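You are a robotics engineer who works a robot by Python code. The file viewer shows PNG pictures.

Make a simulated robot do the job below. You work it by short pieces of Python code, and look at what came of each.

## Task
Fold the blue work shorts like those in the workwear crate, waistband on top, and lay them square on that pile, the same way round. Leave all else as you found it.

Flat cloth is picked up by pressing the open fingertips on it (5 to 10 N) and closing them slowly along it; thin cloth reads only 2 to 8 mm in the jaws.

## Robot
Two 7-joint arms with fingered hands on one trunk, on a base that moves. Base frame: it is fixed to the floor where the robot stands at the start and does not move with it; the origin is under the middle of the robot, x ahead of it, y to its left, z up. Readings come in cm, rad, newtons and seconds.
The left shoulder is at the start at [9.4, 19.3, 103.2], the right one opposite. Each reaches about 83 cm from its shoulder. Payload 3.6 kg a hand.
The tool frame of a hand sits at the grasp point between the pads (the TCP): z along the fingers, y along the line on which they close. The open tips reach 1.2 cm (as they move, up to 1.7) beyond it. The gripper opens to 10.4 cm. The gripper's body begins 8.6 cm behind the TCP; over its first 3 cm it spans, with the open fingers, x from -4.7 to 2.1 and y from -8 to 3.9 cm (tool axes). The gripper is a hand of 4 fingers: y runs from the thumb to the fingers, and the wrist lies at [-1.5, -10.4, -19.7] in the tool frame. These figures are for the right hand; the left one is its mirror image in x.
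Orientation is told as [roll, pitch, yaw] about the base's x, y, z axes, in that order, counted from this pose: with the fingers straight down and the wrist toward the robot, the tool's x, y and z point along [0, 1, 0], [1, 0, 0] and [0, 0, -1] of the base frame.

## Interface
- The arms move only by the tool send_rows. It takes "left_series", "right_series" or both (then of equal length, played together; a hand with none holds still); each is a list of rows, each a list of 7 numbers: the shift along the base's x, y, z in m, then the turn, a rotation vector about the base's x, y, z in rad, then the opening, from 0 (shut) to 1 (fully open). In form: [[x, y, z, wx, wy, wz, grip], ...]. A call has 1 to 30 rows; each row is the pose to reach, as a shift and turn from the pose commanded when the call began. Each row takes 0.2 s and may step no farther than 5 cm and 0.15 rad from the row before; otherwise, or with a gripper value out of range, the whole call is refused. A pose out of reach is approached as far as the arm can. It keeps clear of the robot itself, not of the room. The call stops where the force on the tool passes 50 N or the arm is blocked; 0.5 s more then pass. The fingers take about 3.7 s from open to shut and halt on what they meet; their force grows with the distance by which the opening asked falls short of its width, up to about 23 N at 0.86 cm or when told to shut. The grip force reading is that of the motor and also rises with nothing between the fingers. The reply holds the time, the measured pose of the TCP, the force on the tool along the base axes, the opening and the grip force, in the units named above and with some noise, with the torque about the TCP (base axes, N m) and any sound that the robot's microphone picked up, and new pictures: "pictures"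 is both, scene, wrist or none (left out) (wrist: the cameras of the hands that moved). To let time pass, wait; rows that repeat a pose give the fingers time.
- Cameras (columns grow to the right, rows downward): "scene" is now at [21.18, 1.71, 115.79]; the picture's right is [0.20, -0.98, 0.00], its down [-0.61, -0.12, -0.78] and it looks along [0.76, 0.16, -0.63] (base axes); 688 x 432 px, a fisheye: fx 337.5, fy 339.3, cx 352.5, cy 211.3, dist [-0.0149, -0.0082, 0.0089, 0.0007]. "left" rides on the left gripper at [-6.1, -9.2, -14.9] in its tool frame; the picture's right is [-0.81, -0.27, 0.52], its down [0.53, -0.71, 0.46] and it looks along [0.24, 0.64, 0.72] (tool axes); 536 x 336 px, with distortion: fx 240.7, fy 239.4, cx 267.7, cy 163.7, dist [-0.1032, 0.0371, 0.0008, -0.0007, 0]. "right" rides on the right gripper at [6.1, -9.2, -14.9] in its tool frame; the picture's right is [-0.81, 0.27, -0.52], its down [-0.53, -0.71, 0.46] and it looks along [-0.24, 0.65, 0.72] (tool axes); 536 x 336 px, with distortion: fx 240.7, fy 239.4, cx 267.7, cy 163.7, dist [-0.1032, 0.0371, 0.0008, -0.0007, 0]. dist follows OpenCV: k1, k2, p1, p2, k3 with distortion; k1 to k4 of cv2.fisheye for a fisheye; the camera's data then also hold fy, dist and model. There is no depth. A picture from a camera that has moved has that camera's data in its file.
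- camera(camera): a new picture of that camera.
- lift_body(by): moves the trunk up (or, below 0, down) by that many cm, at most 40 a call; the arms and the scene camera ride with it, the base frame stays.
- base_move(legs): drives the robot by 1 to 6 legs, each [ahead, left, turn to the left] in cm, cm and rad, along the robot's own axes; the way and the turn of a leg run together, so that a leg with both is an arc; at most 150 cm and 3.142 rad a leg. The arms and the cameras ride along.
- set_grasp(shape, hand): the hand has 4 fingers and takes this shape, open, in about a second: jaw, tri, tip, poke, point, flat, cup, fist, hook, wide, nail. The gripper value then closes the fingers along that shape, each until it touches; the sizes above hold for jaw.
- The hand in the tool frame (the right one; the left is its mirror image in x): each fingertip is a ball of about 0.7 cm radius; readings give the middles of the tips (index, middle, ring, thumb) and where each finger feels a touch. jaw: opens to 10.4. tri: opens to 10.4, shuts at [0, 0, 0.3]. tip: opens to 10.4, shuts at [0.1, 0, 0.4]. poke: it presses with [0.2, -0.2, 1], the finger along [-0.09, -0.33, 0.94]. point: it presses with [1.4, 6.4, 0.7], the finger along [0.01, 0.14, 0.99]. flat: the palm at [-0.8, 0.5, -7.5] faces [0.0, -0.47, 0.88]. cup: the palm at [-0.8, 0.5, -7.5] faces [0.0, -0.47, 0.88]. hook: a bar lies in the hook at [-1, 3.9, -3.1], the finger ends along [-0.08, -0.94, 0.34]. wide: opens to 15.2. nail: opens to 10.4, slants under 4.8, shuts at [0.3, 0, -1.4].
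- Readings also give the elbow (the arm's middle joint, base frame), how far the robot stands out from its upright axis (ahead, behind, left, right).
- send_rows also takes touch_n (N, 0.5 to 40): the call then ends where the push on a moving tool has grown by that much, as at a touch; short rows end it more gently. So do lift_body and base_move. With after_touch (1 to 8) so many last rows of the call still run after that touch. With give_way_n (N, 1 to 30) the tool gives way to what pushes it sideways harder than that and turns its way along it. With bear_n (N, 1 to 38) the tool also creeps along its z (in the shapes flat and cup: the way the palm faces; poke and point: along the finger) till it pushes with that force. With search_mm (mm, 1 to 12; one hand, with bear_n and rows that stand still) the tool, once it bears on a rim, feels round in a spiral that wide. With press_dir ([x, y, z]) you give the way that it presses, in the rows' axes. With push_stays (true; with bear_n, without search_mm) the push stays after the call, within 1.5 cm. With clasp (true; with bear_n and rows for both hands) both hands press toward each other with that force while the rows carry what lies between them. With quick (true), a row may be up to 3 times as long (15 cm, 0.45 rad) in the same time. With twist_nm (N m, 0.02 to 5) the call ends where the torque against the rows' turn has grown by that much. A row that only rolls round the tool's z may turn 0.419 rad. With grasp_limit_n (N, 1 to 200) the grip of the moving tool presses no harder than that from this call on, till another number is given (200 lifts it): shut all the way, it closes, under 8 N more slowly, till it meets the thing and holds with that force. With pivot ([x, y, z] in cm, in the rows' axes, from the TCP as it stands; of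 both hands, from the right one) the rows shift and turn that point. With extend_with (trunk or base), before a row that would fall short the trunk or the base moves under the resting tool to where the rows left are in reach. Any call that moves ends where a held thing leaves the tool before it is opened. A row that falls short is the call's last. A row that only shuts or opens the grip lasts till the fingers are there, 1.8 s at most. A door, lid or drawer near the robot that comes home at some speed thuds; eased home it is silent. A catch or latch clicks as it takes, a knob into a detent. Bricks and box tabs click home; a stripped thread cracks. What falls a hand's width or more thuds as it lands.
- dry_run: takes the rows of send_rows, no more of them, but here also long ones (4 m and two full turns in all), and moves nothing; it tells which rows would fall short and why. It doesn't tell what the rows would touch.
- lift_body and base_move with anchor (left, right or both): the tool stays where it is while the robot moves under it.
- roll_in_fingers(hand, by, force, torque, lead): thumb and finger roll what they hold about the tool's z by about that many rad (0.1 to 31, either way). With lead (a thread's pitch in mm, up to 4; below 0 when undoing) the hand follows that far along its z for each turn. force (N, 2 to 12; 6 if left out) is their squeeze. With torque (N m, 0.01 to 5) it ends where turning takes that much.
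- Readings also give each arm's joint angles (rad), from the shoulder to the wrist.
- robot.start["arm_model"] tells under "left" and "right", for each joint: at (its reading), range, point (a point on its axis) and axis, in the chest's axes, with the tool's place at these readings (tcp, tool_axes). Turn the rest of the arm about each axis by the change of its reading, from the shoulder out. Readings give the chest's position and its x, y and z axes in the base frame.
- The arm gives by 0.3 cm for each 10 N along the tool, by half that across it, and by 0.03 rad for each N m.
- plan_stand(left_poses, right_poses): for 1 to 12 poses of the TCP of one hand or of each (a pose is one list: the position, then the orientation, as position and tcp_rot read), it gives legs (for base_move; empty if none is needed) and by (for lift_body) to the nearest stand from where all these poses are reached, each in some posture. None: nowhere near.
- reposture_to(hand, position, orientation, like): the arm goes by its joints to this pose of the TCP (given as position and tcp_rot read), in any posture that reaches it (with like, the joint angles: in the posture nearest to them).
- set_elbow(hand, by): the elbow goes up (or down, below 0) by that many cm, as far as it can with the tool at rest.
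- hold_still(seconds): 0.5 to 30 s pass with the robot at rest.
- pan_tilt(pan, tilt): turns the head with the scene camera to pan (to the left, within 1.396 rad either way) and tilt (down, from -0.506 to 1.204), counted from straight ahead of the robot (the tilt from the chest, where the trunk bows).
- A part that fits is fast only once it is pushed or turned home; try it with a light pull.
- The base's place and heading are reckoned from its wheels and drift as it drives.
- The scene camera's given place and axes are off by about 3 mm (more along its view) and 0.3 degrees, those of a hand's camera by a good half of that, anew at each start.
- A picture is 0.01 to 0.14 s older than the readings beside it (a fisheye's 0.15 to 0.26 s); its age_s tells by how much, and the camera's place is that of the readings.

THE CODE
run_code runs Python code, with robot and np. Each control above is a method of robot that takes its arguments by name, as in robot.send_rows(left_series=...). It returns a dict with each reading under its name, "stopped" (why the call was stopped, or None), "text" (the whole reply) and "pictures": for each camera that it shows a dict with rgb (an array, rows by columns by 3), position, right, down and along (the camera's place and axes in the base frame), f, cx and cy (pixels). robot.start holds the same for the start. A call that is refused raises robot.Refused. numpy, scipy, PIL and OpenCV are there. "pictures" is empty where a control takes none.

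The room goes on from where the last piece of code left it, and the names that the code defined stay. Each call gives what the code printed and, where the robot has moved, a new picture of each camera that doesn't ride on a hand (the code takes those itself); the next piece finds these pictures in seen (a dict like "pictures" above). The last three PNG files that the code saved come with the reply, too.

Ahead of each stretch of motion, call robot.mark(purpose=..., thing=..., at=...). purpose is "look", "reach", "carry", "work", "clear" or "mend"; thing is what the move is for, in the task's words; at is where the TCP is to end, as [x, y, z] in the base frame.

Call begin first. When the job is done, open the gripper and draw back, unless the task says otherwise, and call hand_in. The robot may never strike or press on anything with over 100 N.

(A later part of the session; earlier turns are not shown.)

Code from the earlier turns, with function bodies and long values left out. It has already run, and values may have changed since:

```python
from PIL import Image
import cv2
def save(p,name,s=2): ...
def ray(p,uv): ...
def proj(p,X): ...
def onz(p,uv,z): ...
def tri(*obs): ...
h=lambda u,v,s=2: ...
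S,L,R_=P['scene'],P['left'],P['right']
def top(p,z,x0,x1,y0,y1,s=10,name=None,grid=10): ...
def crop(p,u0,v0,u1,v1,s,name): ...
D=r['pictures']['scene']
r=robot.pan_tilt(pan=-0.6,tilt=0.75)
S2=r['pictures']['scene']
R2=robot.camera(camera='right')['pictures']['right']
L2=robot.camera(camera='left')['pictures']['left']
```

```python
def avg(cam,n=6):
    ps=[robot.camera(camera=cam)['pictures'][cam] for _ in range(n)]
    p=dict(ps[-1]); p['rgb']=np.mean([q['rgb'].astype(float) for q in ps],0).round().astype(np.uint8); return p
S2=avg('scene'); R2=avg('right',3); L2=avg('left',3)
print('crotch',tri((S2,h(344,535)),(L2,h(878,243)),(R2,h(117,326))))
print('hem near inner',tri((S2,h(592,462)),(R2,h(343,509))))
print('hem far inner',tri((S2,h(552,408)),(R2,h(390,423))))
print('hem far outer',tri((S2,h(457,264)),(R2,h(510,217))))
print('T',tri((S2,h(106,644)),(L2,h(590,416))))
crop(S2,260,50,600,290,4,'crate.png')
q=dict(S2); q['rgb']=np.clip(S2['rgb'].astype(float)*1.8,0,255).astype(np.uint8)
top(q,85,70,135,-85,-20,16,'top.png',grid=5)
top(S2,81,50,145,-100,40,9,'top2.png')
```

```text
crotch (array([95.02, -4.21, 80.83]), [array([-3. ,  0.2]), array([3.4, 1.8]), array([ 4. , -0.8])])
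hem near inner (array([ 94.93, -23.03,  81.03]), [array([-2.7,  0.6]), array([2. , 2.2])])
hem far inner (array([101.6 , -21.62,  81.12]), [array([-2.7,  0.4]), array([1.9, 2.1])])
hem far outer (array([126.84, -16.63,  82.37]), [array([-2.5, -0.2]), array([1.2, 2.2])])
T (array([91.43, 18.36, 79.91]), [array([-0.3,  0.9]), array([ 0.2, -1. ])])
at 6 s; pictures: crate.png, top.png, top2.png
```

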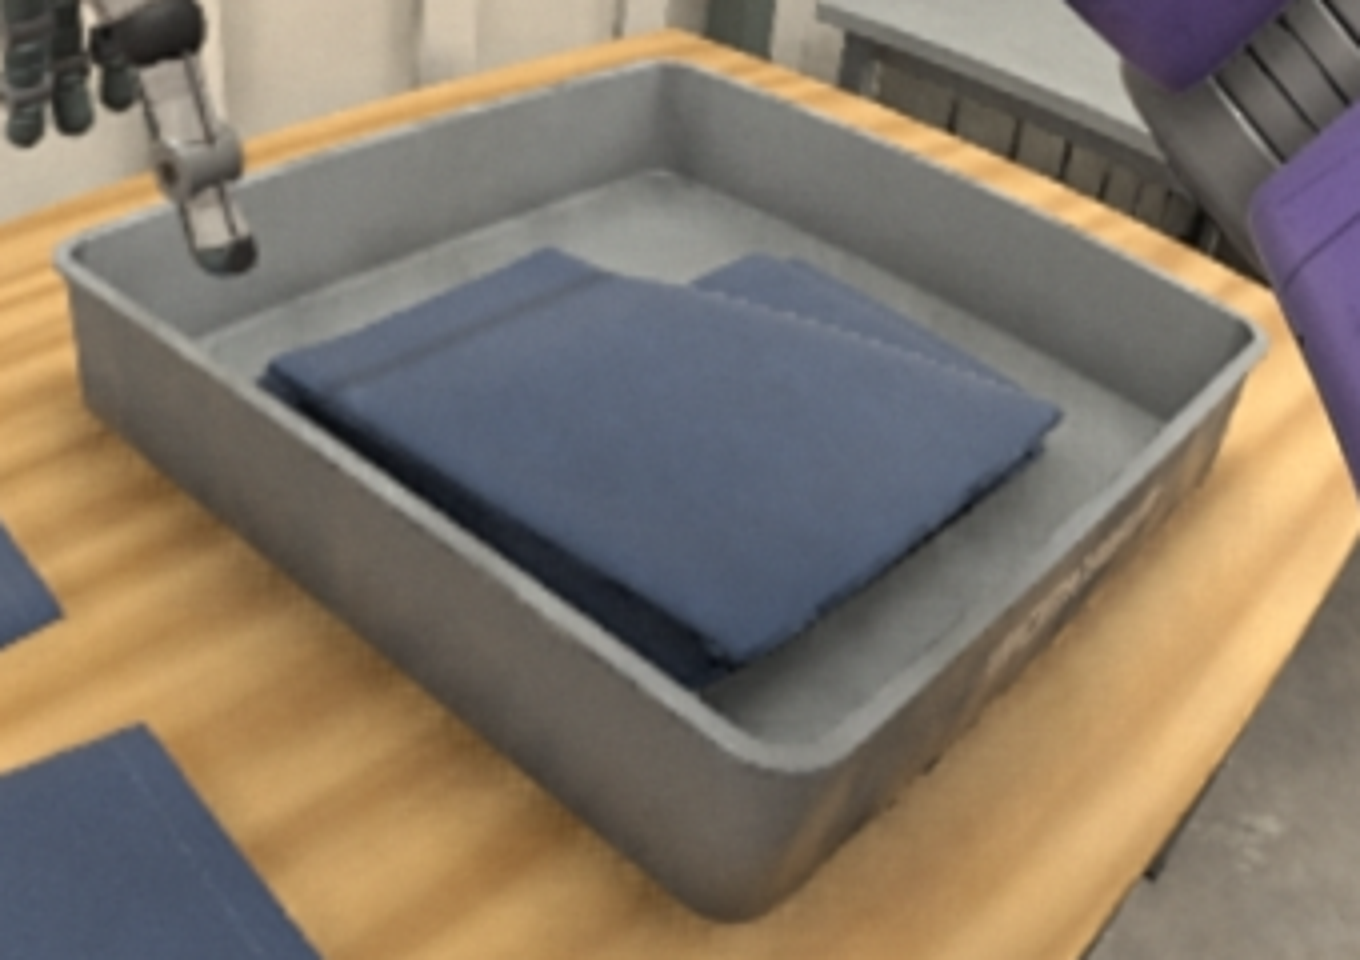

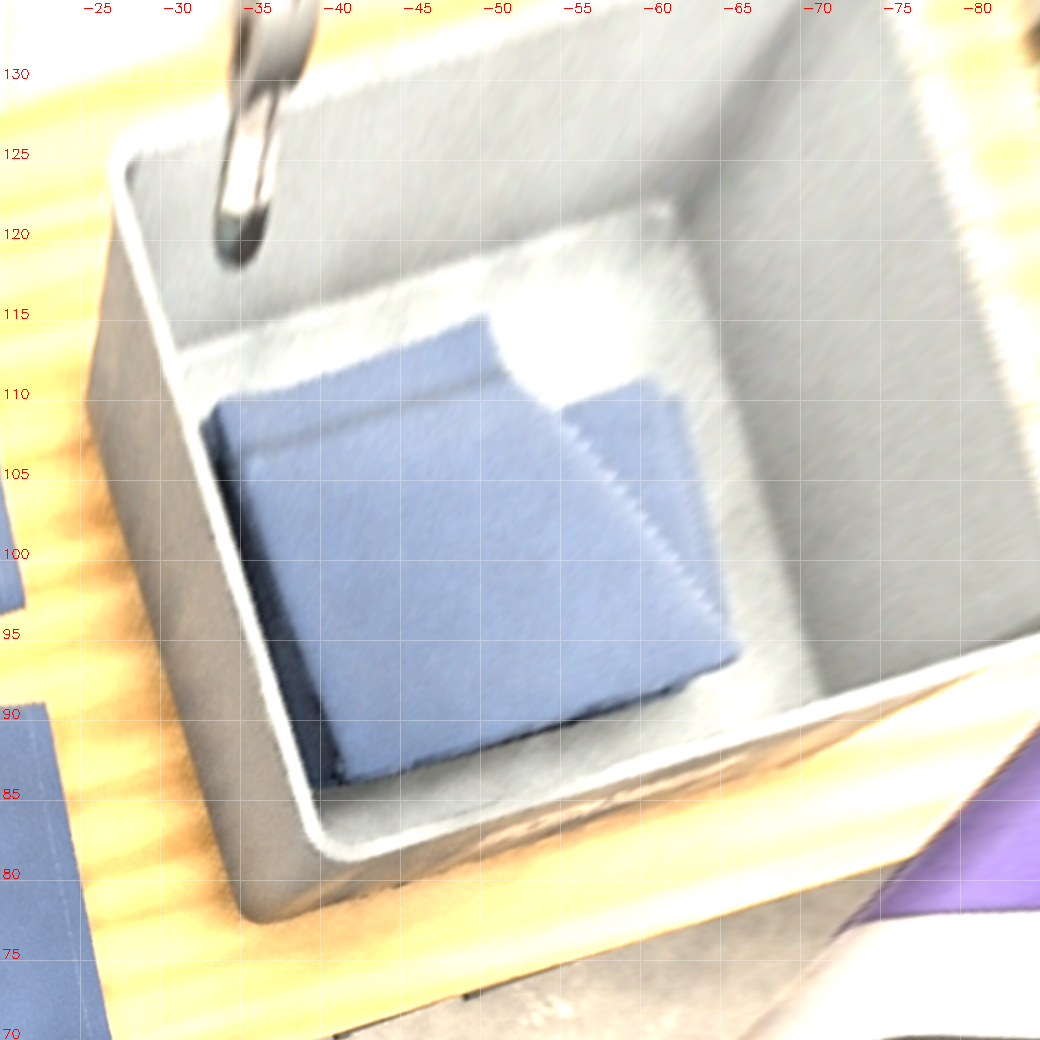

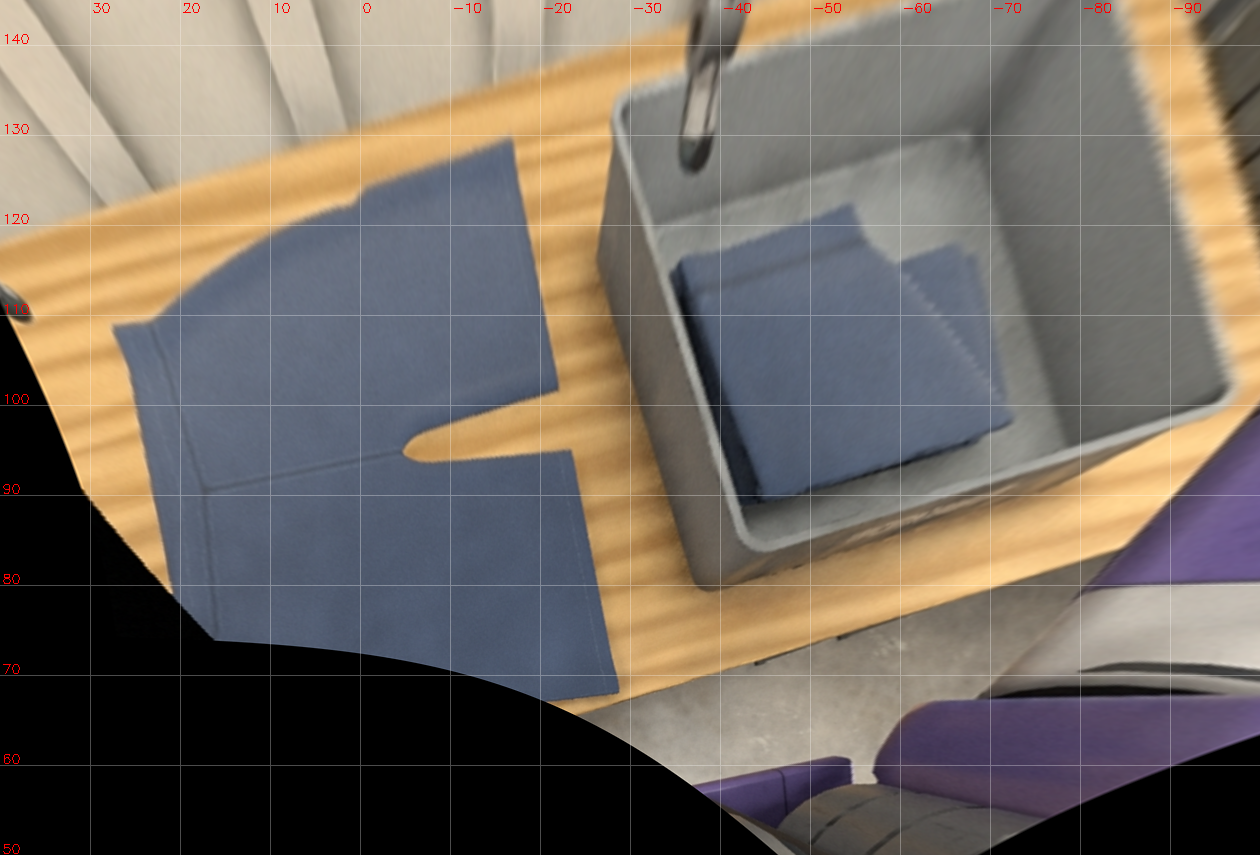

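```python
from scipy.spatial.transform import Rotation as Ro, Slerp
R0=np.array([[0,1,0],[1,0,0],[0,0,-1.]]).T
def ori(roll=0,pitch=0,yaw=0): return Ro.from_euler('xyz',[roll,pitch,yaw])
ST=dict(r)
def upd(r):
    global ST
    ST=dict(r); return r
def pose(hd): return np.array(ST[hd+'_position'],float),Ro.from_euler('xyz',ST[hd+'_tcp_rot'])
def brief(r):
    for k in ['stopped','time','robot x, y, heading','chest position']: print(k,r.get(k),end='; ')
    print()
    for hd in ['left','right']:
        if hd+'_position' in r: print(hd,*[r.get(hd+'_'+k) for k in ['position','tcp_rot','ft_force','width','finger_force','elbow','joint angles']])
def torows(hd,seq):
    p0,q0=pose(hd)
    return [list(map(float,np.r_[(np.array(p)-p0)/100,(q*q0.inv()).as_rotvec(),g])) for p,q,g in seq]
def restand(seq,stand):
    x,y,th=ST['robot x, y, heading']; d=Ro.from_euler('z',th-stand[2])
    return [(d.apply(np.array(p)-[stand[0],stand[1],0])+[x,y,0],d*q,g) for p,q,g in seq]
def dry(left=None,right=None,stand=None):
    kw={}
    for hd,s in (('left',left),('right',right)):
        if s: kw[hd+'_series']=torows(hd,restand(s,stand) if stand else s)
    return robot.dry_run(**kw)['text']
for nm,p,uv in [('S2 far waist',S2,h(67,502)),('S2 far hem',S2,h(457,264)),('R2 far hem',R2,h(510,217)),('S2 near hem',S2,h(846,783)),('S2 T',S2,h(106,644)),('L2 T',L2,h(590,416)),('S2 crotch',S2,h(344,535)),('L2 crotch',L2,h(878,243)),('R2 crotch',R2,h(117,326)),('S near waist',S,h(614,364)),('S near hem',S,h(1130,450)),('S far hem',S,h(947,198)),('S far waist',S,h(650,213))]:
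    print(nm,onz(p,uv,80.5)[0],onz(p,uv,81)[0])
a=top(R2,80.8,60,135,-35,35,9); b=top(L2,80.8,60,135,-35,35,9)
Image.fromarray(np.hstack([a,b])).save('top.png')
T0=np.array([44.3,41.7]); E=np.array([0.293,-0.956]); N=np.array([0.956,0.293])
for u,v,th in [(55,-16,0.4),(55,-14,0.4),(52,-16,0.5),(58,-14,0.5),(55,-14,0.29)]:
    s=T0+u*E+v*N
    print(u,v,th,s,dry([([107,23,81.5],ori(yaw=0.25),.5)],[([125.5,-13,81.5],ori(yaw=0.35),.5)],(s[0],s[1],th)))
```

```text
S2 far waist [109.39  28.24  80.5 ] [108.71  27.57  81.  ]
S2 far hem [130.14 -17.08  80.5 ] [129.16 -17.1   81.  ]
R2 far hem [129.39 -15.84  80.5 ] [128.78 -15.91  81.  ]
S2 near hem [ 68.16 -28.84  80.5 ] [ 68.07 -28.69  81.  ]
S2 T [91.08 17.71 80.5 ] [90.66 17.19 81.  ]
L2 T [91.   18.18 80.5 ] [90.76 17.99 81.  ]
S2 crotch [95.21 -4.55 80.5 ] [94.73 -4.75 81.  ]
L2 crotch [95.68 -4.12 80.5 ] [95.37 -3.96 81.  ]
R2 crotch [94.72 -3.87 80.5 ] [94.6  -4.12 81.  ]
S near waist [71.32 20.75 80.5 ] [70.61 20.48 81.  ]
S near hem [ 68.25 -28.7   80.5 ] [ 67.59 -28.27  81.  ]
S far hem [130.82 -17.09  80.5 ] [129.27 -16.83  81.  ]
S far waist [110.09  27.97  80.5 ] [108.83  27.6   81.  ]
55 -16 0.4 [ 45.12 -15.57] every row is in reach
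left fingertips at the last pose, as now bent (base frame): [[115.5, 8.3, 81.2], [115.5, 10.0, 81.1], [115.5, 11.7, 81.5], [103.8, 8.3, 81.3]]
right fingertips at the last pose, as now bent (base frame): [[126.7, -28.7, 81.2], [127.1, -30.4, 81.1], [127.3, -32.1, 81.5], [115.2, -31.2, 81.3]]
55 -14 0.4 [ 47.03 -14.98] every row is in reach
left fingertips at the last pose, as now bent (base frame): [[113.5, 8.1, 81.2], [113.5, 9.8, 81.1], [113.5, 11.5, 81.5], [101.8, 8.0, 81.3]]
right fingertips at the last pose, as now bent (base frame): [[124.7, -28.9, 81.2], [125.1, -30.6, 81.1], [125.3, -32.3, 81.5], [113.2, -31.4, 81.3]]
52 -16 0.5 [ 44.24 -12.7 ] every row is in reach
left fingertips at the last pose, as now bent (base frame): [[117.8, -2.2, 81.2], [117.9, -0.5, 81.1], [118.1, 1.2, 81.5], [106.1, -1.1, 81.3]]
right fingertips at the last pose, as now bent (base frame): [[125.2, -40.2, 81.2], [125.4, -41.8, 81.1], [125.5, -43.5, 81.5], [113.5, -41.5, 81.3]]
58 -14 0.5 [ 47.91 -17.85] every row is in reach
left fingertips at the last pose, as now bent (base frame): [[115.7, 3.8, 81.2], [115.9, 5.5, 81.1], [116.0, 7.2, 81.5], [104.0, 4.9, 81.3]]
right fingertips at the last pose, as now bent (base frame): [[123.1, -34.2, 81.2], [123.3, -35.9, 81.1], [123.4, -37.6, 81.5], [111.5, -35.5, 81.3]]
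55 -14 0.29 [ 47.03 -14.98] every row is in reach
left fingertips at the last pose, as now bent (base frame): [[110.3, 15.9, 81.2], [110.1, 17.6, 81.1], [109.9, 19.3, 81.5], [98.6, 14.5, 81.3]]
right fingertips at the last pose, as now bent (base frame): [[125.4, -19.8, 81.2], [126.0, -21.4, 81.1], [126.4, -23.0, 81.5], [114.3, -23.5, 81.3]]
at 6 s; pictures: scene, top.png
```

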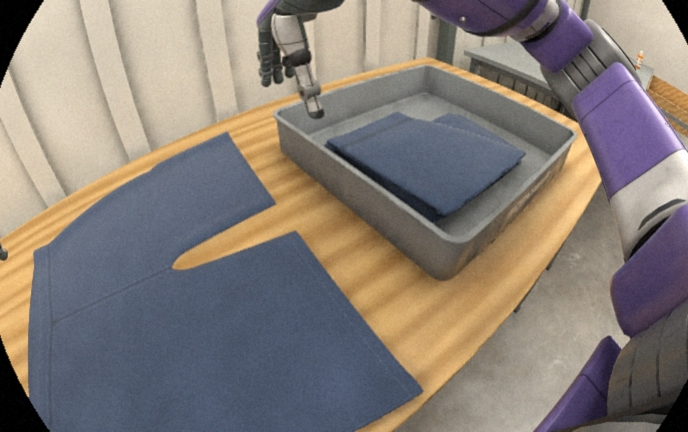

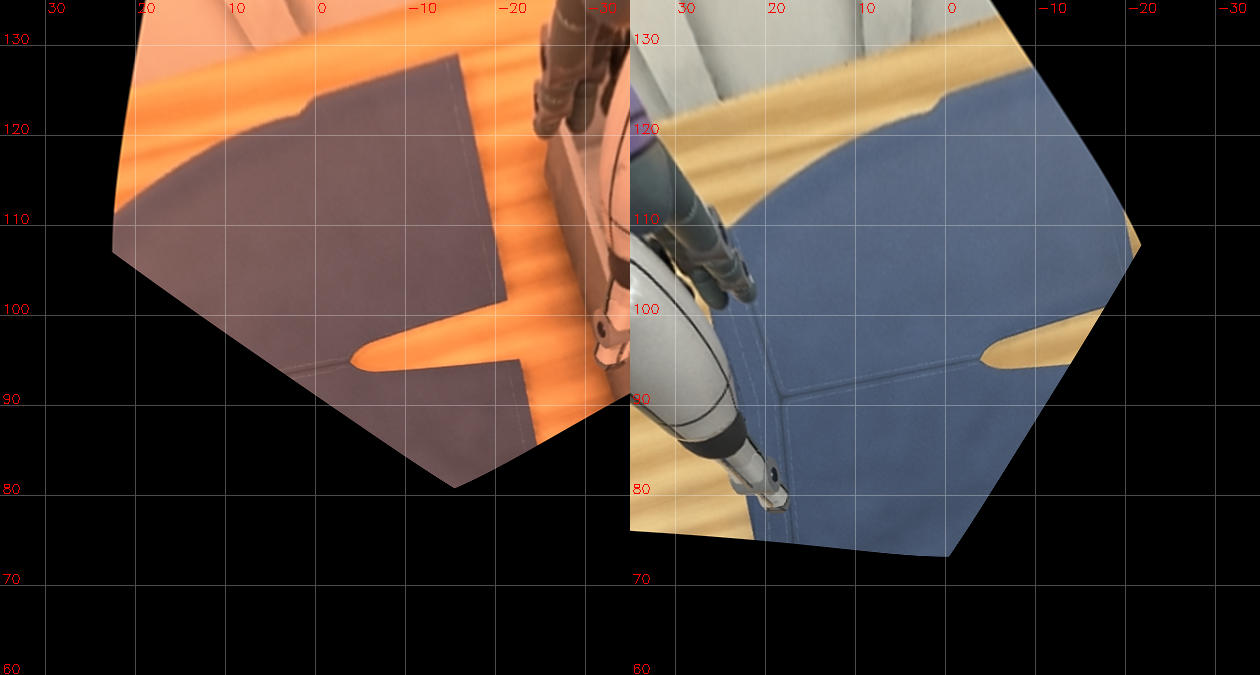

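```python
w=onz(D,[h(575,152),h(678,128),h(778,108),h(925,87),h(465,184)],0)
print('wall v',(w[:,:2]-T0)@N)
W0=np.array([89.9,24.2]); HD=0.185
A=np.array([np.sin(HD),-np.cos(HD)]); B=np.array([np.cos(HD),np.sin(HD)])
def sp(a,b,z): return np.r_[W0+a*A+b*B,z]
def ab(X): X=np.atleast_2d(X)[:,:2]-W0; return np.c_[X@A,X@B]
short=lambda t:' | '.join(l for l in t.split('\n') if 'fingertips' not in l)
gl=(sp(4.5,16.5,81.5),ori(yaw=HD),.5); gr=(sp(42.5,28,81.5),ori(yaw=HD+.08),.5)
print(gl[0],gr[0])
print('here',short(dry([gl],[gr])))
for u,v,th in [(55,-18,0.4),(55,-17,0.35),(54,-17,0.4),(55,-16,0.35),(55,-16,0.3)]:
    s=T0+u*E+v*N
    print(u,v,th,s,short(dry([gl],[gr],(s[0],s[1],th))))
for pitch in [0,-.5]:
  el=(sp(4.5,-15.5,83.5),ori(0,pitch,HD),.0); er=(sp(42.5,-27,83.5),ori(0,pitch,HD-.08),.0)
  for u,v,th in [(55,-17,.35),(55,-30,0.1),(55,-35,0.1),(55,-40,0.1),(55,-45,0.1),(55,-40,-0.1),(55,-50,0.1)]:
    s=T0+u*E+v*N
    print(pitch,u,v,th,s,short(dry([el],[er],(s[0],s[1],th))))
```

```text
wall v [77.   76.73 76.96 77.38 77.06]
[106.95  22.81  81.5 ] [125.24 -12.42  81.5 ]
here right hand would fall short: row 1 (row 1: the arm is stretched; short by 3.7 cm and 0.0 rad; no clear posture reaches the last pose from here; it does with the base 10.0 cm ahead and 0.0 to the left; it does with the tool turned by [0.14, -0.506, 0.0] rad about the base axes; with extend_with the robot looks for a place from which the rows are in reach)
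55 -18 0.4 [ 43.21 -16.15] every row is in reach
55 -17 0.35 [ 44.16 -15.86] every row is in reach
54 -17 0.4 [ 43.87 -14.9 ] every row is in reach
55 -16 0.35 [ 45.12 -15.57] every row is in reach
55 -16 0.3 [ 45.12 -15.57] every row is in reach
0 55 -17 0.35 [ 44.16 -15.86] left hand would fall short: row 1 (row 1: joint 4 at its end (1 is at the shoulder); short by 5.0 cm and 0.052 rad; the last pose is in reach with the trunk moved by 10.0 cm; with extend_with the robot looks for a place from which the rows are in reach) | right hand would fall short: row 1 (row 1: joint 4 at its end (1 is at the shoulder); short by 21.4 cm and 0.157 rad; the last pose is in reach with the trunk moved by 25.0 cm; with extend_with the robot looks for a place from which the rows are in reach)
0 55 -30 0.1 [ 31.73 -19.67] right hand would fall short: row 1 (row 1: joint 4 at its end (1 is at the shoulder); short by 5.6 cm and 0.0 rad; the last pose is in reach with the trunk moved by 10.0 cm; with extend_with the robot looks for a place from which the rows are in reach)
0 55 -35 0.1 [ 26.95 -21.13] every row is in reach
0 55 -40 0.1 [ 22.17 -22.6 ] every row is in reach
0 55 -45 0.1 [ 17.39 -24.06] every row is in reach
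0 55 -40 -0.1 [ 22.17 -22.6 ] every row is in reach
0 55 -50 0.1 [ 12.61 -25.53] every row is in reach
-0.5 55 -17 0.35 [ 44.16 -15.86] left hand would fall short: row 1 (row 1: joint 4 at its end (1 is at the shoulder); short by 10.1 cm and 0.349 rad; the last pose is in reach with the trunk moved by 15.0 cm; with extend_with the robot looks for a place from which the rows are in reach) | right hand would fall short: row 1 (row 1: joint 4 at its end (1 is at the shoulder); short by 24.5 cm and 0.401 rad; no clear posture reaches the last pose from here; it does with the base -10.0 cm ahead and 0.0 to the left and the trunk moved by 15.0; with extend_with the robot looks for a place from which the rows are in reach)
-0.5 55 -30 0.1 [ 31.73 -19.67] left hand would fall short: row 1 (row 1: joint 4 at its end (1 is at the shoulder); short by 6.4 cm and 0.209 rad; another posture of the arm reaches the last pose; with extend_with the robot looks for a place from which the rows are in reach) | right hand would fall short: row 1 (row 1: joint 4 at its end (1 is at the shoulder); short by 13.9 cm and 0.297 rad; the last pose is in reach with the trunk moved by 15.0 cm; with extend_with the robot looks for a place from which the rows are in reach)
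-0.5 55 -35 0.1 [ 26.95 -21.13] right hand would fall short: row 1 (row 1: joint 4 at its end (1 is at the shoulder); short by 10.3 cm and 0.227 rad; the last pose is in reach with the trunk moved by 10.0 cm; with extend_with the robot looks for a place from which the rows are in reach)
-0.5 55 -40 0.1 [ 22.17 -22.6 ] every row is in reach
-0.5 55 -45 0.1 [ 17.39 -24.06] every row is in reach
-0.5 55 -40 -0.1 [ 22.17 -22.6 ] every row is in reach
-0.5 55 -50 0.1 [ 12.61 -25.53] every row is in reach
at 6 s; pictures: scene
```

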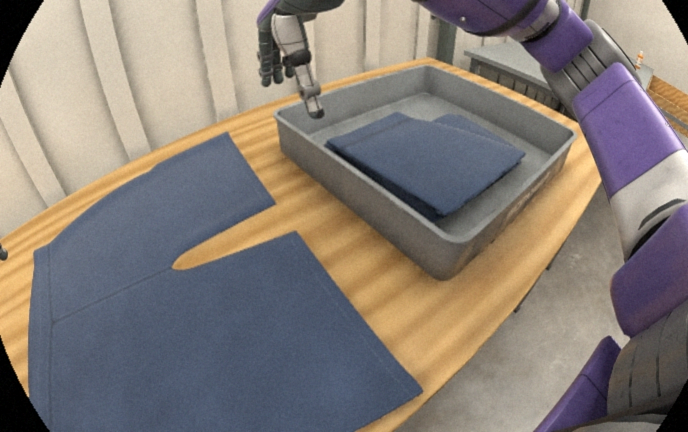

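```python
from scipy.interpolate import PchipInterpolator
def leg_to(x,y,th):
    x0,y0,t0=ST['robot x, y, heading']; d=np.array([x-x0,y-y0]); c,s=np.cos(t0),np.sin(t0)
    d=np.array([c*d[0]+s*d[1],-s*d[0]+c*d[1]]); w=th-t0
    if abs(w)>1e-4:
        V=np.array([[np.sin(w),-(1-np.cos(w))],[1-np.cos(w),np.sin(w)]])/w; d=np.linalg.solve(V,d)
    return [float(d[0]),float(d[1]),float(w)]
def path(hd,wps,n,g0=None,ease=True,ts=None,start=None):
    p0,q0=start if start else pose(hd)
    if g0 is None: g0=min(1,ST[hd+'_width']/10.37)
    pts=[np.r_[p0,0,0,0,g0]]+[np.r_[p,(q*q0.inv()).as_rotvec(),g] for p,q,g in wps]
    pts=np.array(pts)
    if ts is None:
        d=np.maximum(np.linalg.norm(np.diff(pts[:,:3],axis=0),axis=1),30*np.linalg.norm(np.diff(pts[:,3:6],axis=0),axis=1))+1e-3
        ts=np.r_[0,np.cumsum(d)]/d.sum()
    f=PchipInterpolator(ts,pts)
    t=np.arange(1,n+1)/n
    if ease: t=0.5*t+0.5*(0.5-0.5*np.cos(np.pi*t))
    return [(v[:3],Ro.from_rotvec(v[3:6])*q0,float(np.clip(v[6],0,1))) for v in f(t)]
def send(left=None,right=None,**kw):
    for hd,s in (('left',left),('right',right)):
        if s: kw[hd+'_series']=torows(hd,s)
    r=upd(robot.send_rows(**kw)); brief(r); return r
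def cam(c): return robot.camera(camera=c)['pictures'][c]
L_=lambda p:[round(float(v),1) for v in p]
robot.mark(purpose="reach",thing="far side seam of the blue work shorts",at=L_(gr[0]))
upd(robot.base_move(legs=[leg_to(45.1,-15.6,0.36)]))
upd(robot.pan_tilt(pan=-0.15,tilt=0.75))
hl=(sp(4.5,16.5,86),ori(yaw=HD),.48); hr=(sp(42.5,28,86),ori(yaw=HD+.08),.48)
pl=path('left',[hl],12); pr=path('right',[(sp(44,17,96),ori(yaw=HD+.1),.65),hr],12)
t=dry(pl,pr); print(short(t))
if t.startswith('every'):
    r=send(pl,pr); print(r['left_fingertips'],r['right_fingertips'])
    L3=cam('left'); R3=cam('right'); save(L3,'l.png'); save(R3,'r.png')
```

```text
every row is in reach
stopped None; time 11.3; robot x, y, heading [45.1, -15.63, 0.359]; chest position [52.42, -13.03, 104.3]; 
left [106.96, 22.84, 85.97] [-0.003, -0.002, 0.187] [0.3, -0.2, 0.1] 4.64 0.1 [68.8, 27.7, 98.5] [1.997, 0.513, -1.101, 1.248, 0.983, -1.271, 0.48]
right [125.23, -12.35, 85.95] [0.004, 0.004, 0.263] [-0.2, -0.1, -0.1] 5.0 0.1 [92.0, -32.7, 101.7] [2.122, 0.52, -1.258, 0.887, -2.075, 1.152, -2.67]
[[-0.66, 3.02, 0.37], [1.14, 3.09, 0.36], [2.71, 3.34, -0.06], [0.03, -2.83, 0.37]] [[0.62, 3.19, 0.34], [-1.11, 3.22, 0.47], [-2.71, 3.33, -0.03], [-0.01, -3.3, 0.29]]
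at 11 s; pictures: scene, l.png, r.png
```

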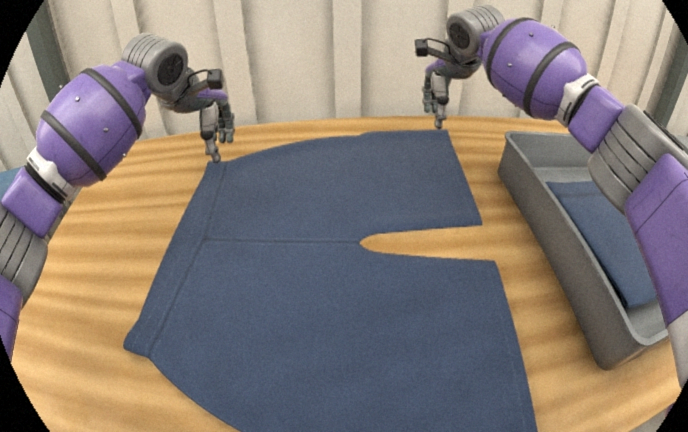

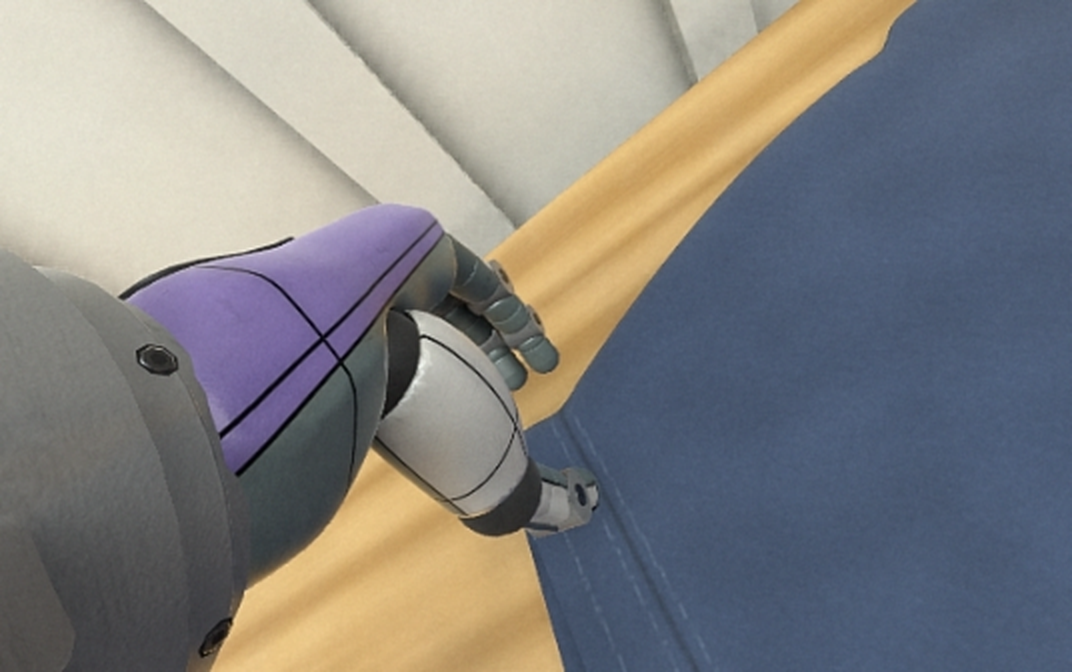

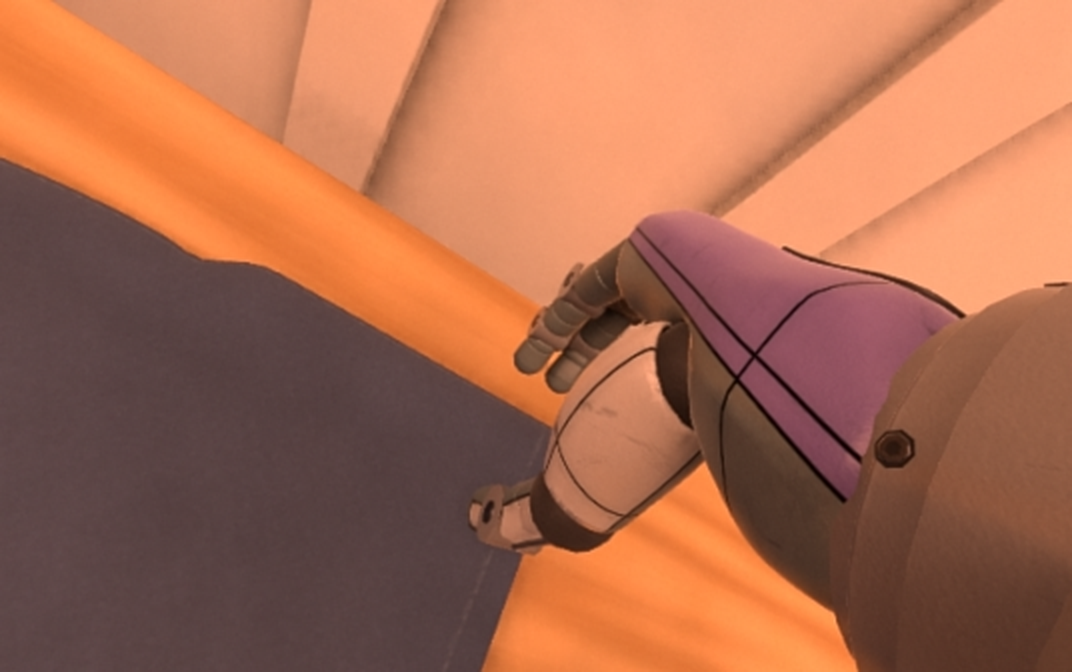

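```python
def tips(hd):
    p,q=pose(hd); return p+q.apply((R0@np.array(ST[hd+'_fingertips']).T).T)
def topf(p,z,a0,a1,b0,b1,s=12,O=None,hd=None,pts=(),lines=(),gain=1,grid=5):
    O=W0 if O is None else O; hd=HD if hd is None else hd
    A_=np.array([np.sin(hd),-np.cos(hd)]); B_=np.array([np.cos(hd),np.sin(hd)])
    Bb,Aa=np.meshgrid(np.arange(b1,b0,-1/s),np.arange(a0,a1,1/s),indexing='ij')
    X=O+Aa.reshape(-1,1)*A_+Bb.reshape(-1,1)*B_
    X=np.c_[X,np.full(len(X),z)]
    uv=proj(p,X).astype(np.float32)
    d=X-p['position']; bad=(d@p['along'])/np.linalg.norm(d,axis=1)<0.35; uv[bad]=-10
    im=cv2.remap(p['rgb'],uv[:,0].reshape(Aa.shape),uv[:,1].reshape(Aa.shape),cv2.INTER_CUBIC)
    im=np.ascontiguousarray(np.clip(im*float(gain),0,255).astype(np.uint8)); ov=im.copy()
    px=lambda a,b:(int(round((a-a0)*s)),int(round((b1-b)*s)))
    for a in np.arange(np.ceil(a0/grid)*grid,a1,grid): cv2.line(ov,px(a,b0),px(a,b1),(255,255,255),1)
    for b in np.arange(np.ceil(b0/grid)*grid,b1,grid): cv2.line(ov,px(a0,b),px(a1,b),(255,255,255),1)
    im=cv2.addWeighted(im,.78,ov,.22,0)
    for a in np.arange(np.ceil(a0/grid)*grid,a1,grid): cv2.putText(im,str(int(a)),(px(a,b1)[0]+2,12),0,.42,(255,0,0),1)
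    for b in np.arange(np.ceil(b0/grid)*grid,b1,grid): cv2.putText(im,str(int(b)),(2,px(a0,b)[1]-2),0,.42,(255,0,0),1)
    for t in pts:
        d=np.array(t[:2])-O; cv2.circle(im,px(d@A_,d@B_),int(.7*s),(0,255,0),1)
    for ln in lines: cv2.polylines(im,[np.array([px(*v) for v in ln],np.int32)],False,(255,255,0),1)
    return im
def sv(name,*ims):
    H=max(i.shape[0] for i in ims)
    Image.fromarray(np.hstack([np.pad(i,((0,H-i.shape[0]),(0,4),(0,0))) for i in ims])).save(name)
S3=avg('scene',3)
sv('a.png',topf(L3,80.8,-5,25,5,35,20,pts=tips('left')),topf(R3,80.8,25,55,12,42,20,pts=tips('right')))
sv('b.png',topf(S3,80.8,-10,65,-35,40,13,pts=np.r_[tips('left'),tips('right')]))
print(ab(tips('left')),ab(tips('right')))
```

```text
[[ 5.13 19.54]
 [ 3.33 19.61]
 [ 1.76 19.85]
 [ 4.45 13.69]] [[41.56 31.13]
 [43.28 31.3 ]
 [44.87 31.53]
 [42.69 24.71]]
at 11 s; pictures: a.png, b.png
```

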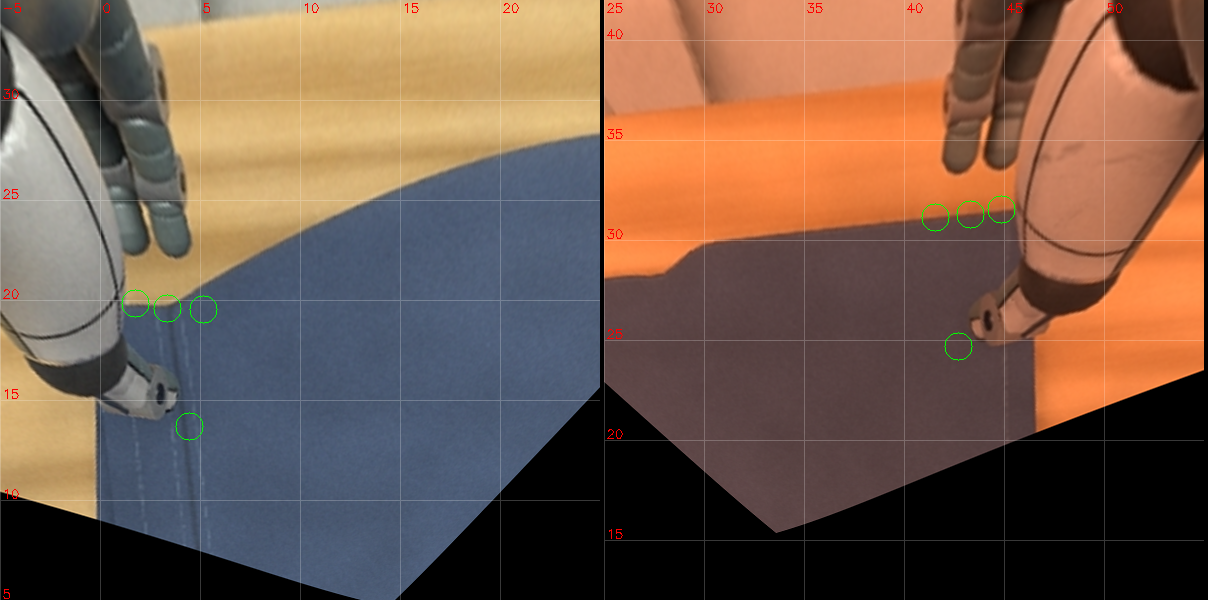

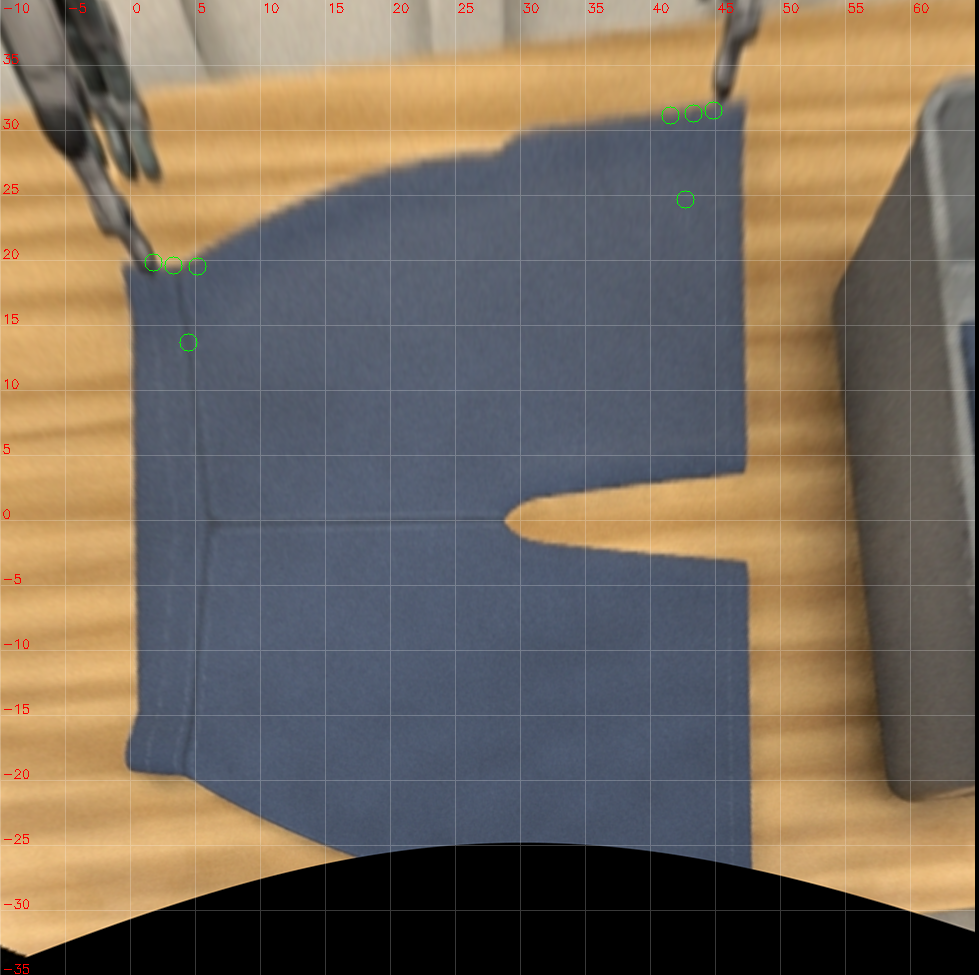

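```python
dl=(sp(4.3,16.2,82.7),ori(yaw=HD),.48); dr=(sp(42.3,27.5,82.7),ori(yaw=HD+.08),.48)
r=send(path('left',[dl],3,g0=.48),path('right',[dr],3,g0=.48))
still=lambda g:[0,0,0,0,0,0,g]
r=upd(robot.send_rows(left_series=[still(.48)]*6,right_series=[still(.48)]*6,bear_n=7)); print(r['text'])
```

```text
stopped None; time 12.4; robot x, y, heading [45.1, -15.63, 0.359]; chest position [52.41, -13.04, 104.36]; 
left [106.64, 22.95, 82.72] [0.002, 0.0, 0.183] [0.5, 0.1, 0.2] 4.9 0.1 [68.2, 28.0, 97.2] [1.948, 0.532, -1.138, 1.267, 0.965, -1.21, 0.497]
right [124.73, -12.39, 82.74] [-0.007, -0.005, 0.264] [0.2, -0.2, 0.0] 5.0 0.0 [91.7, -33.71, 100.0] [2.063, 0.55, -1.281, 0.956, -2.115, 1.103, -2.608]
time: 13.9
left_position: [106.61, 22.98, 81.36]
left_tcp_rot: [0.002, -0.005, 0.183]
left_ft_force: [0.3, -0.1, 4.5]
left_mean force: [0.35, -0.04, 1.09]
left_torque: [0.05, -0.01, 0.0]
left_width: 4.9
left_finger_force: 0.0
left_shape: jaw
left_fingertips: [[-0.56, 3.24, 0.43], [1.08, 3.08, 0.36], [2.71, 3.34, -0.06], [0.02, -3.29, 0.34]]
left_joint angles: [1.92, 0.534, -1.14, 1.267, 0.944, -1.182, 0.503]
left_elbow: [68.0, 28.0, 96.5]
right_position: [124.7, -12.39, 81.31]
right_tcp_rot: [-0.005, -0.007, 0.264]
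right_ft_force: [0.6, -0.1, 3.9]
right_mean force: [0.16, -0.01, 0.77]
right_torque: [-0.01, 0.1, 0.01]
right_width: 5.0
right_finger_force: 0.0
right_shape: jaw
right_fingertips: [[0.62, 3.19, 0.34], [-1.11, 3.22, 0.47], [-2.71, 3.33, -0.03], [-0.01, -3.3, 0.29]]
right_joint angles: [2.039, 0.548, -1.286, 0.951, -2.124, 1.075, -2.601]
right_elbow: [91.7, -33.6, 99.4]
left joints allow a turn about the tool's z of: [1.047, -1.396]
right joints allow a turn about the tool's z of: [0.873, -0.175]
trunk travel left (down, up): [-26.0, 27.7]
robot x, y, heading: [45.1, -15.63, 0.359]
stands out: [82.0, 29.0, 41.0, 40.0]
chest position: [52.32, -13.07, 104.38]
chest axes: [[0.7547, 0.2849, -0.5909], [-0.3532, 0.9356, 0.0], [0.5528, 0.2087, 0.8067]]
head pan, tilt: [-0.152, 0.752]
at 14 s; pictures: scene
```

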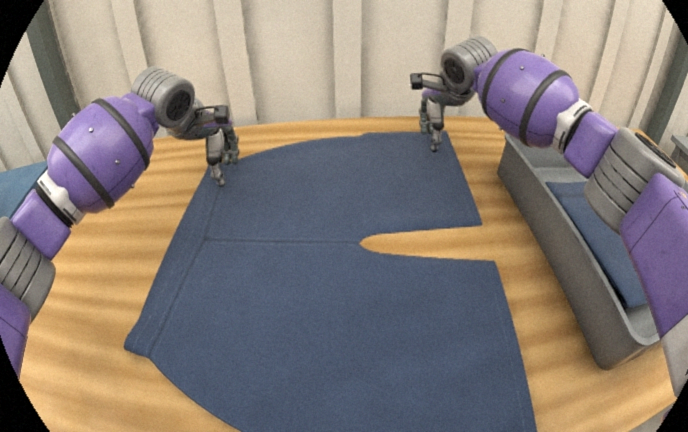

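```python
gs=[.48,.48]+list(np.linspace(.48,0,13)[1:])+[0,0,0]
rows=[still(float(g)) for g in gs]
r=upd(robot.send_rows(left_series=rows,right_series=rows,bear_n=7)); print(r['text'])
L4=cam('left'); R4=cam('right'); save(L4,'l.png'); save(R4,'r.png')
```

```text
time: 19.4
left_position: [106.68, 22.84, 81.26]
left_tcp_rot: [0.0, -0.009, 0.18]
left_ft_force: [1.6, -1.8, 7.1]
left_mean force: [1.41, -0.49, 6.71]
left_torque: [-0.01, 0.0, -0.04]
left_width: 0.79
left_finger_force: 22.8
left_shape: jaw
left_fingertips: [[-0.49, 1.09, 0.37], [1.08, 0.99, 0.24], [2.62, 0.57, 0.09], [-0.05, -0.42, 0.04]]
left_joint angles: [1.916, 0.532, -1.136, 1.265, 0.942, -1.176, 0.501]
left_elbow: [68.0, 27.9, 96.3]
right_position: [124.66, -12.24, 81.25]
right_tcp_rot: [0.0, -0.01, 0.265]
right_ft_force: [-0.4, 1.0, 7.6]
right_mean force: [0.06, 0.61, 6.84]
right_torque: [0.02, 0.01, 0.02]
right_width: 0.9
right_finger_force: 23.3
right_shape: jaw
right_fingertips: [[0.42, 1.22, 0.37], [-1.12, 1.14, 0.31], [-2.69, 0.8, 0.13], [0.09, -0.58, 0.05]]
right_joint angles: [2.035, 0.548, -1.285, 0.951, -2.122, 1.068, -2.602]
right_elbow: [91.6, -33.6, 99.3]
left joints allow a turn about the tool's z of: [1.047, -1.571]
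right joints allow a turn about the tool's z of: [0.873, -0.175]
trunk travel left (down, up): [-26.0, 27.7]
robot x, y, heading: [45.1, -15.63, 0.359]
stands out: [81.0, 29.0, 40.0, 40.0]
chest position: [52.29, -13.08, 104.37]
chest axes: [[0.7549, 0.285, -0.5907], [-0.3532, 0.9356, 0.0], [0.5526, 0.2086, 0.8069]]
head pan, tilt: [-0.152, 0.752]
at 19 s; pictures: scene, l.png, r.png
```

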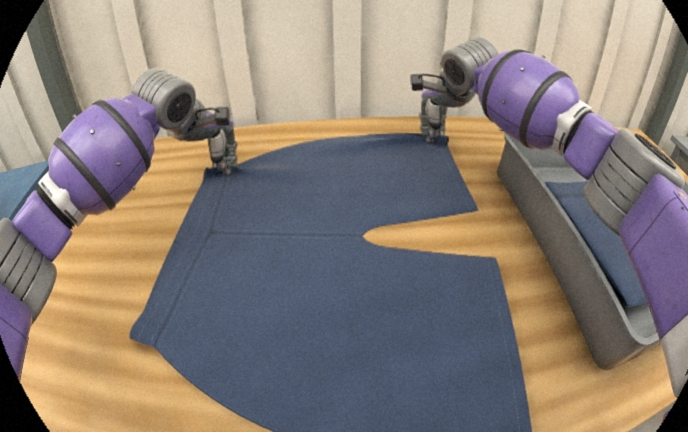

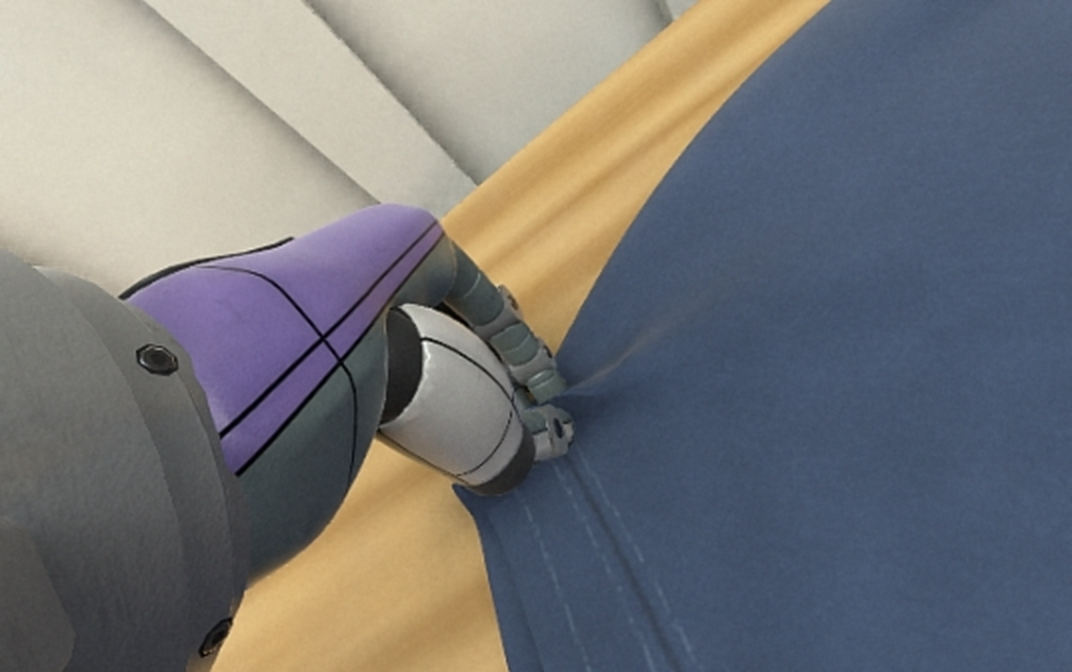

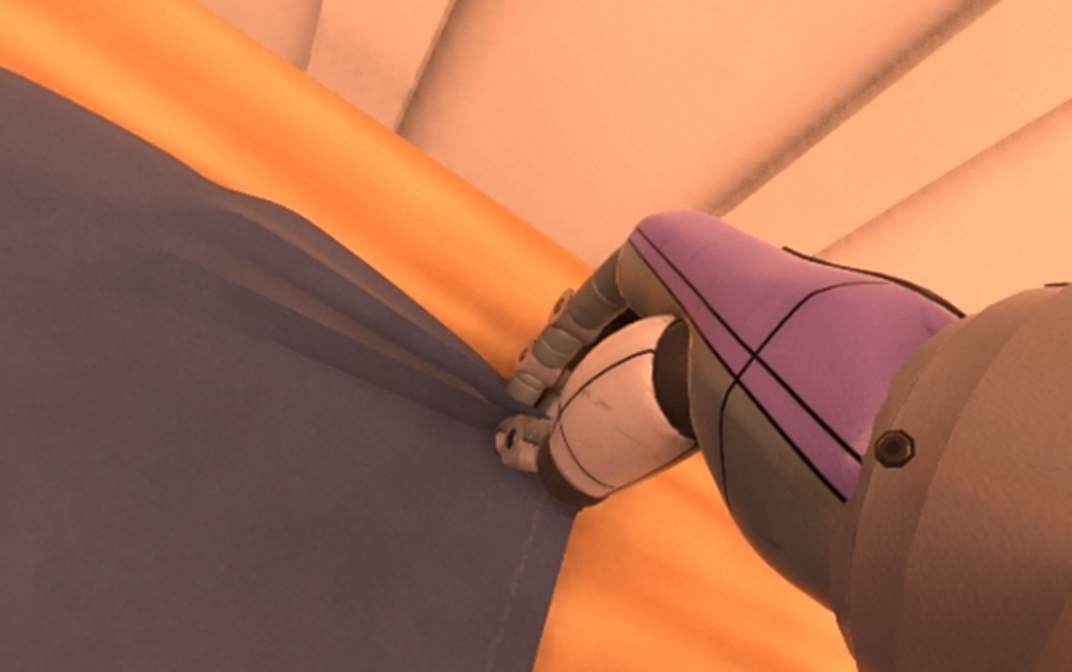

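```python
S4=avg('scene',3)
sv('b.png',topf(S4,80.5,-10,65,-35,40,13,pts=np.r_[tips('left'),tips('right')]))
sv('a.png',topf(S3,80.5,-10,65,-35,40,13))
print(ab(tips('left')),ab(tips('right')))
```

```text
[[ 4.92 17.33]
 [ 3.35 17.24]
 [ 1.81 16.83]
 [ 4.47 15.82]] [[41.7  28.65]
 [43.24 28.69]
 [44.83 28.48]
 [42.17 26.88]]
at 19 s; pictures: b.png, a.png
```

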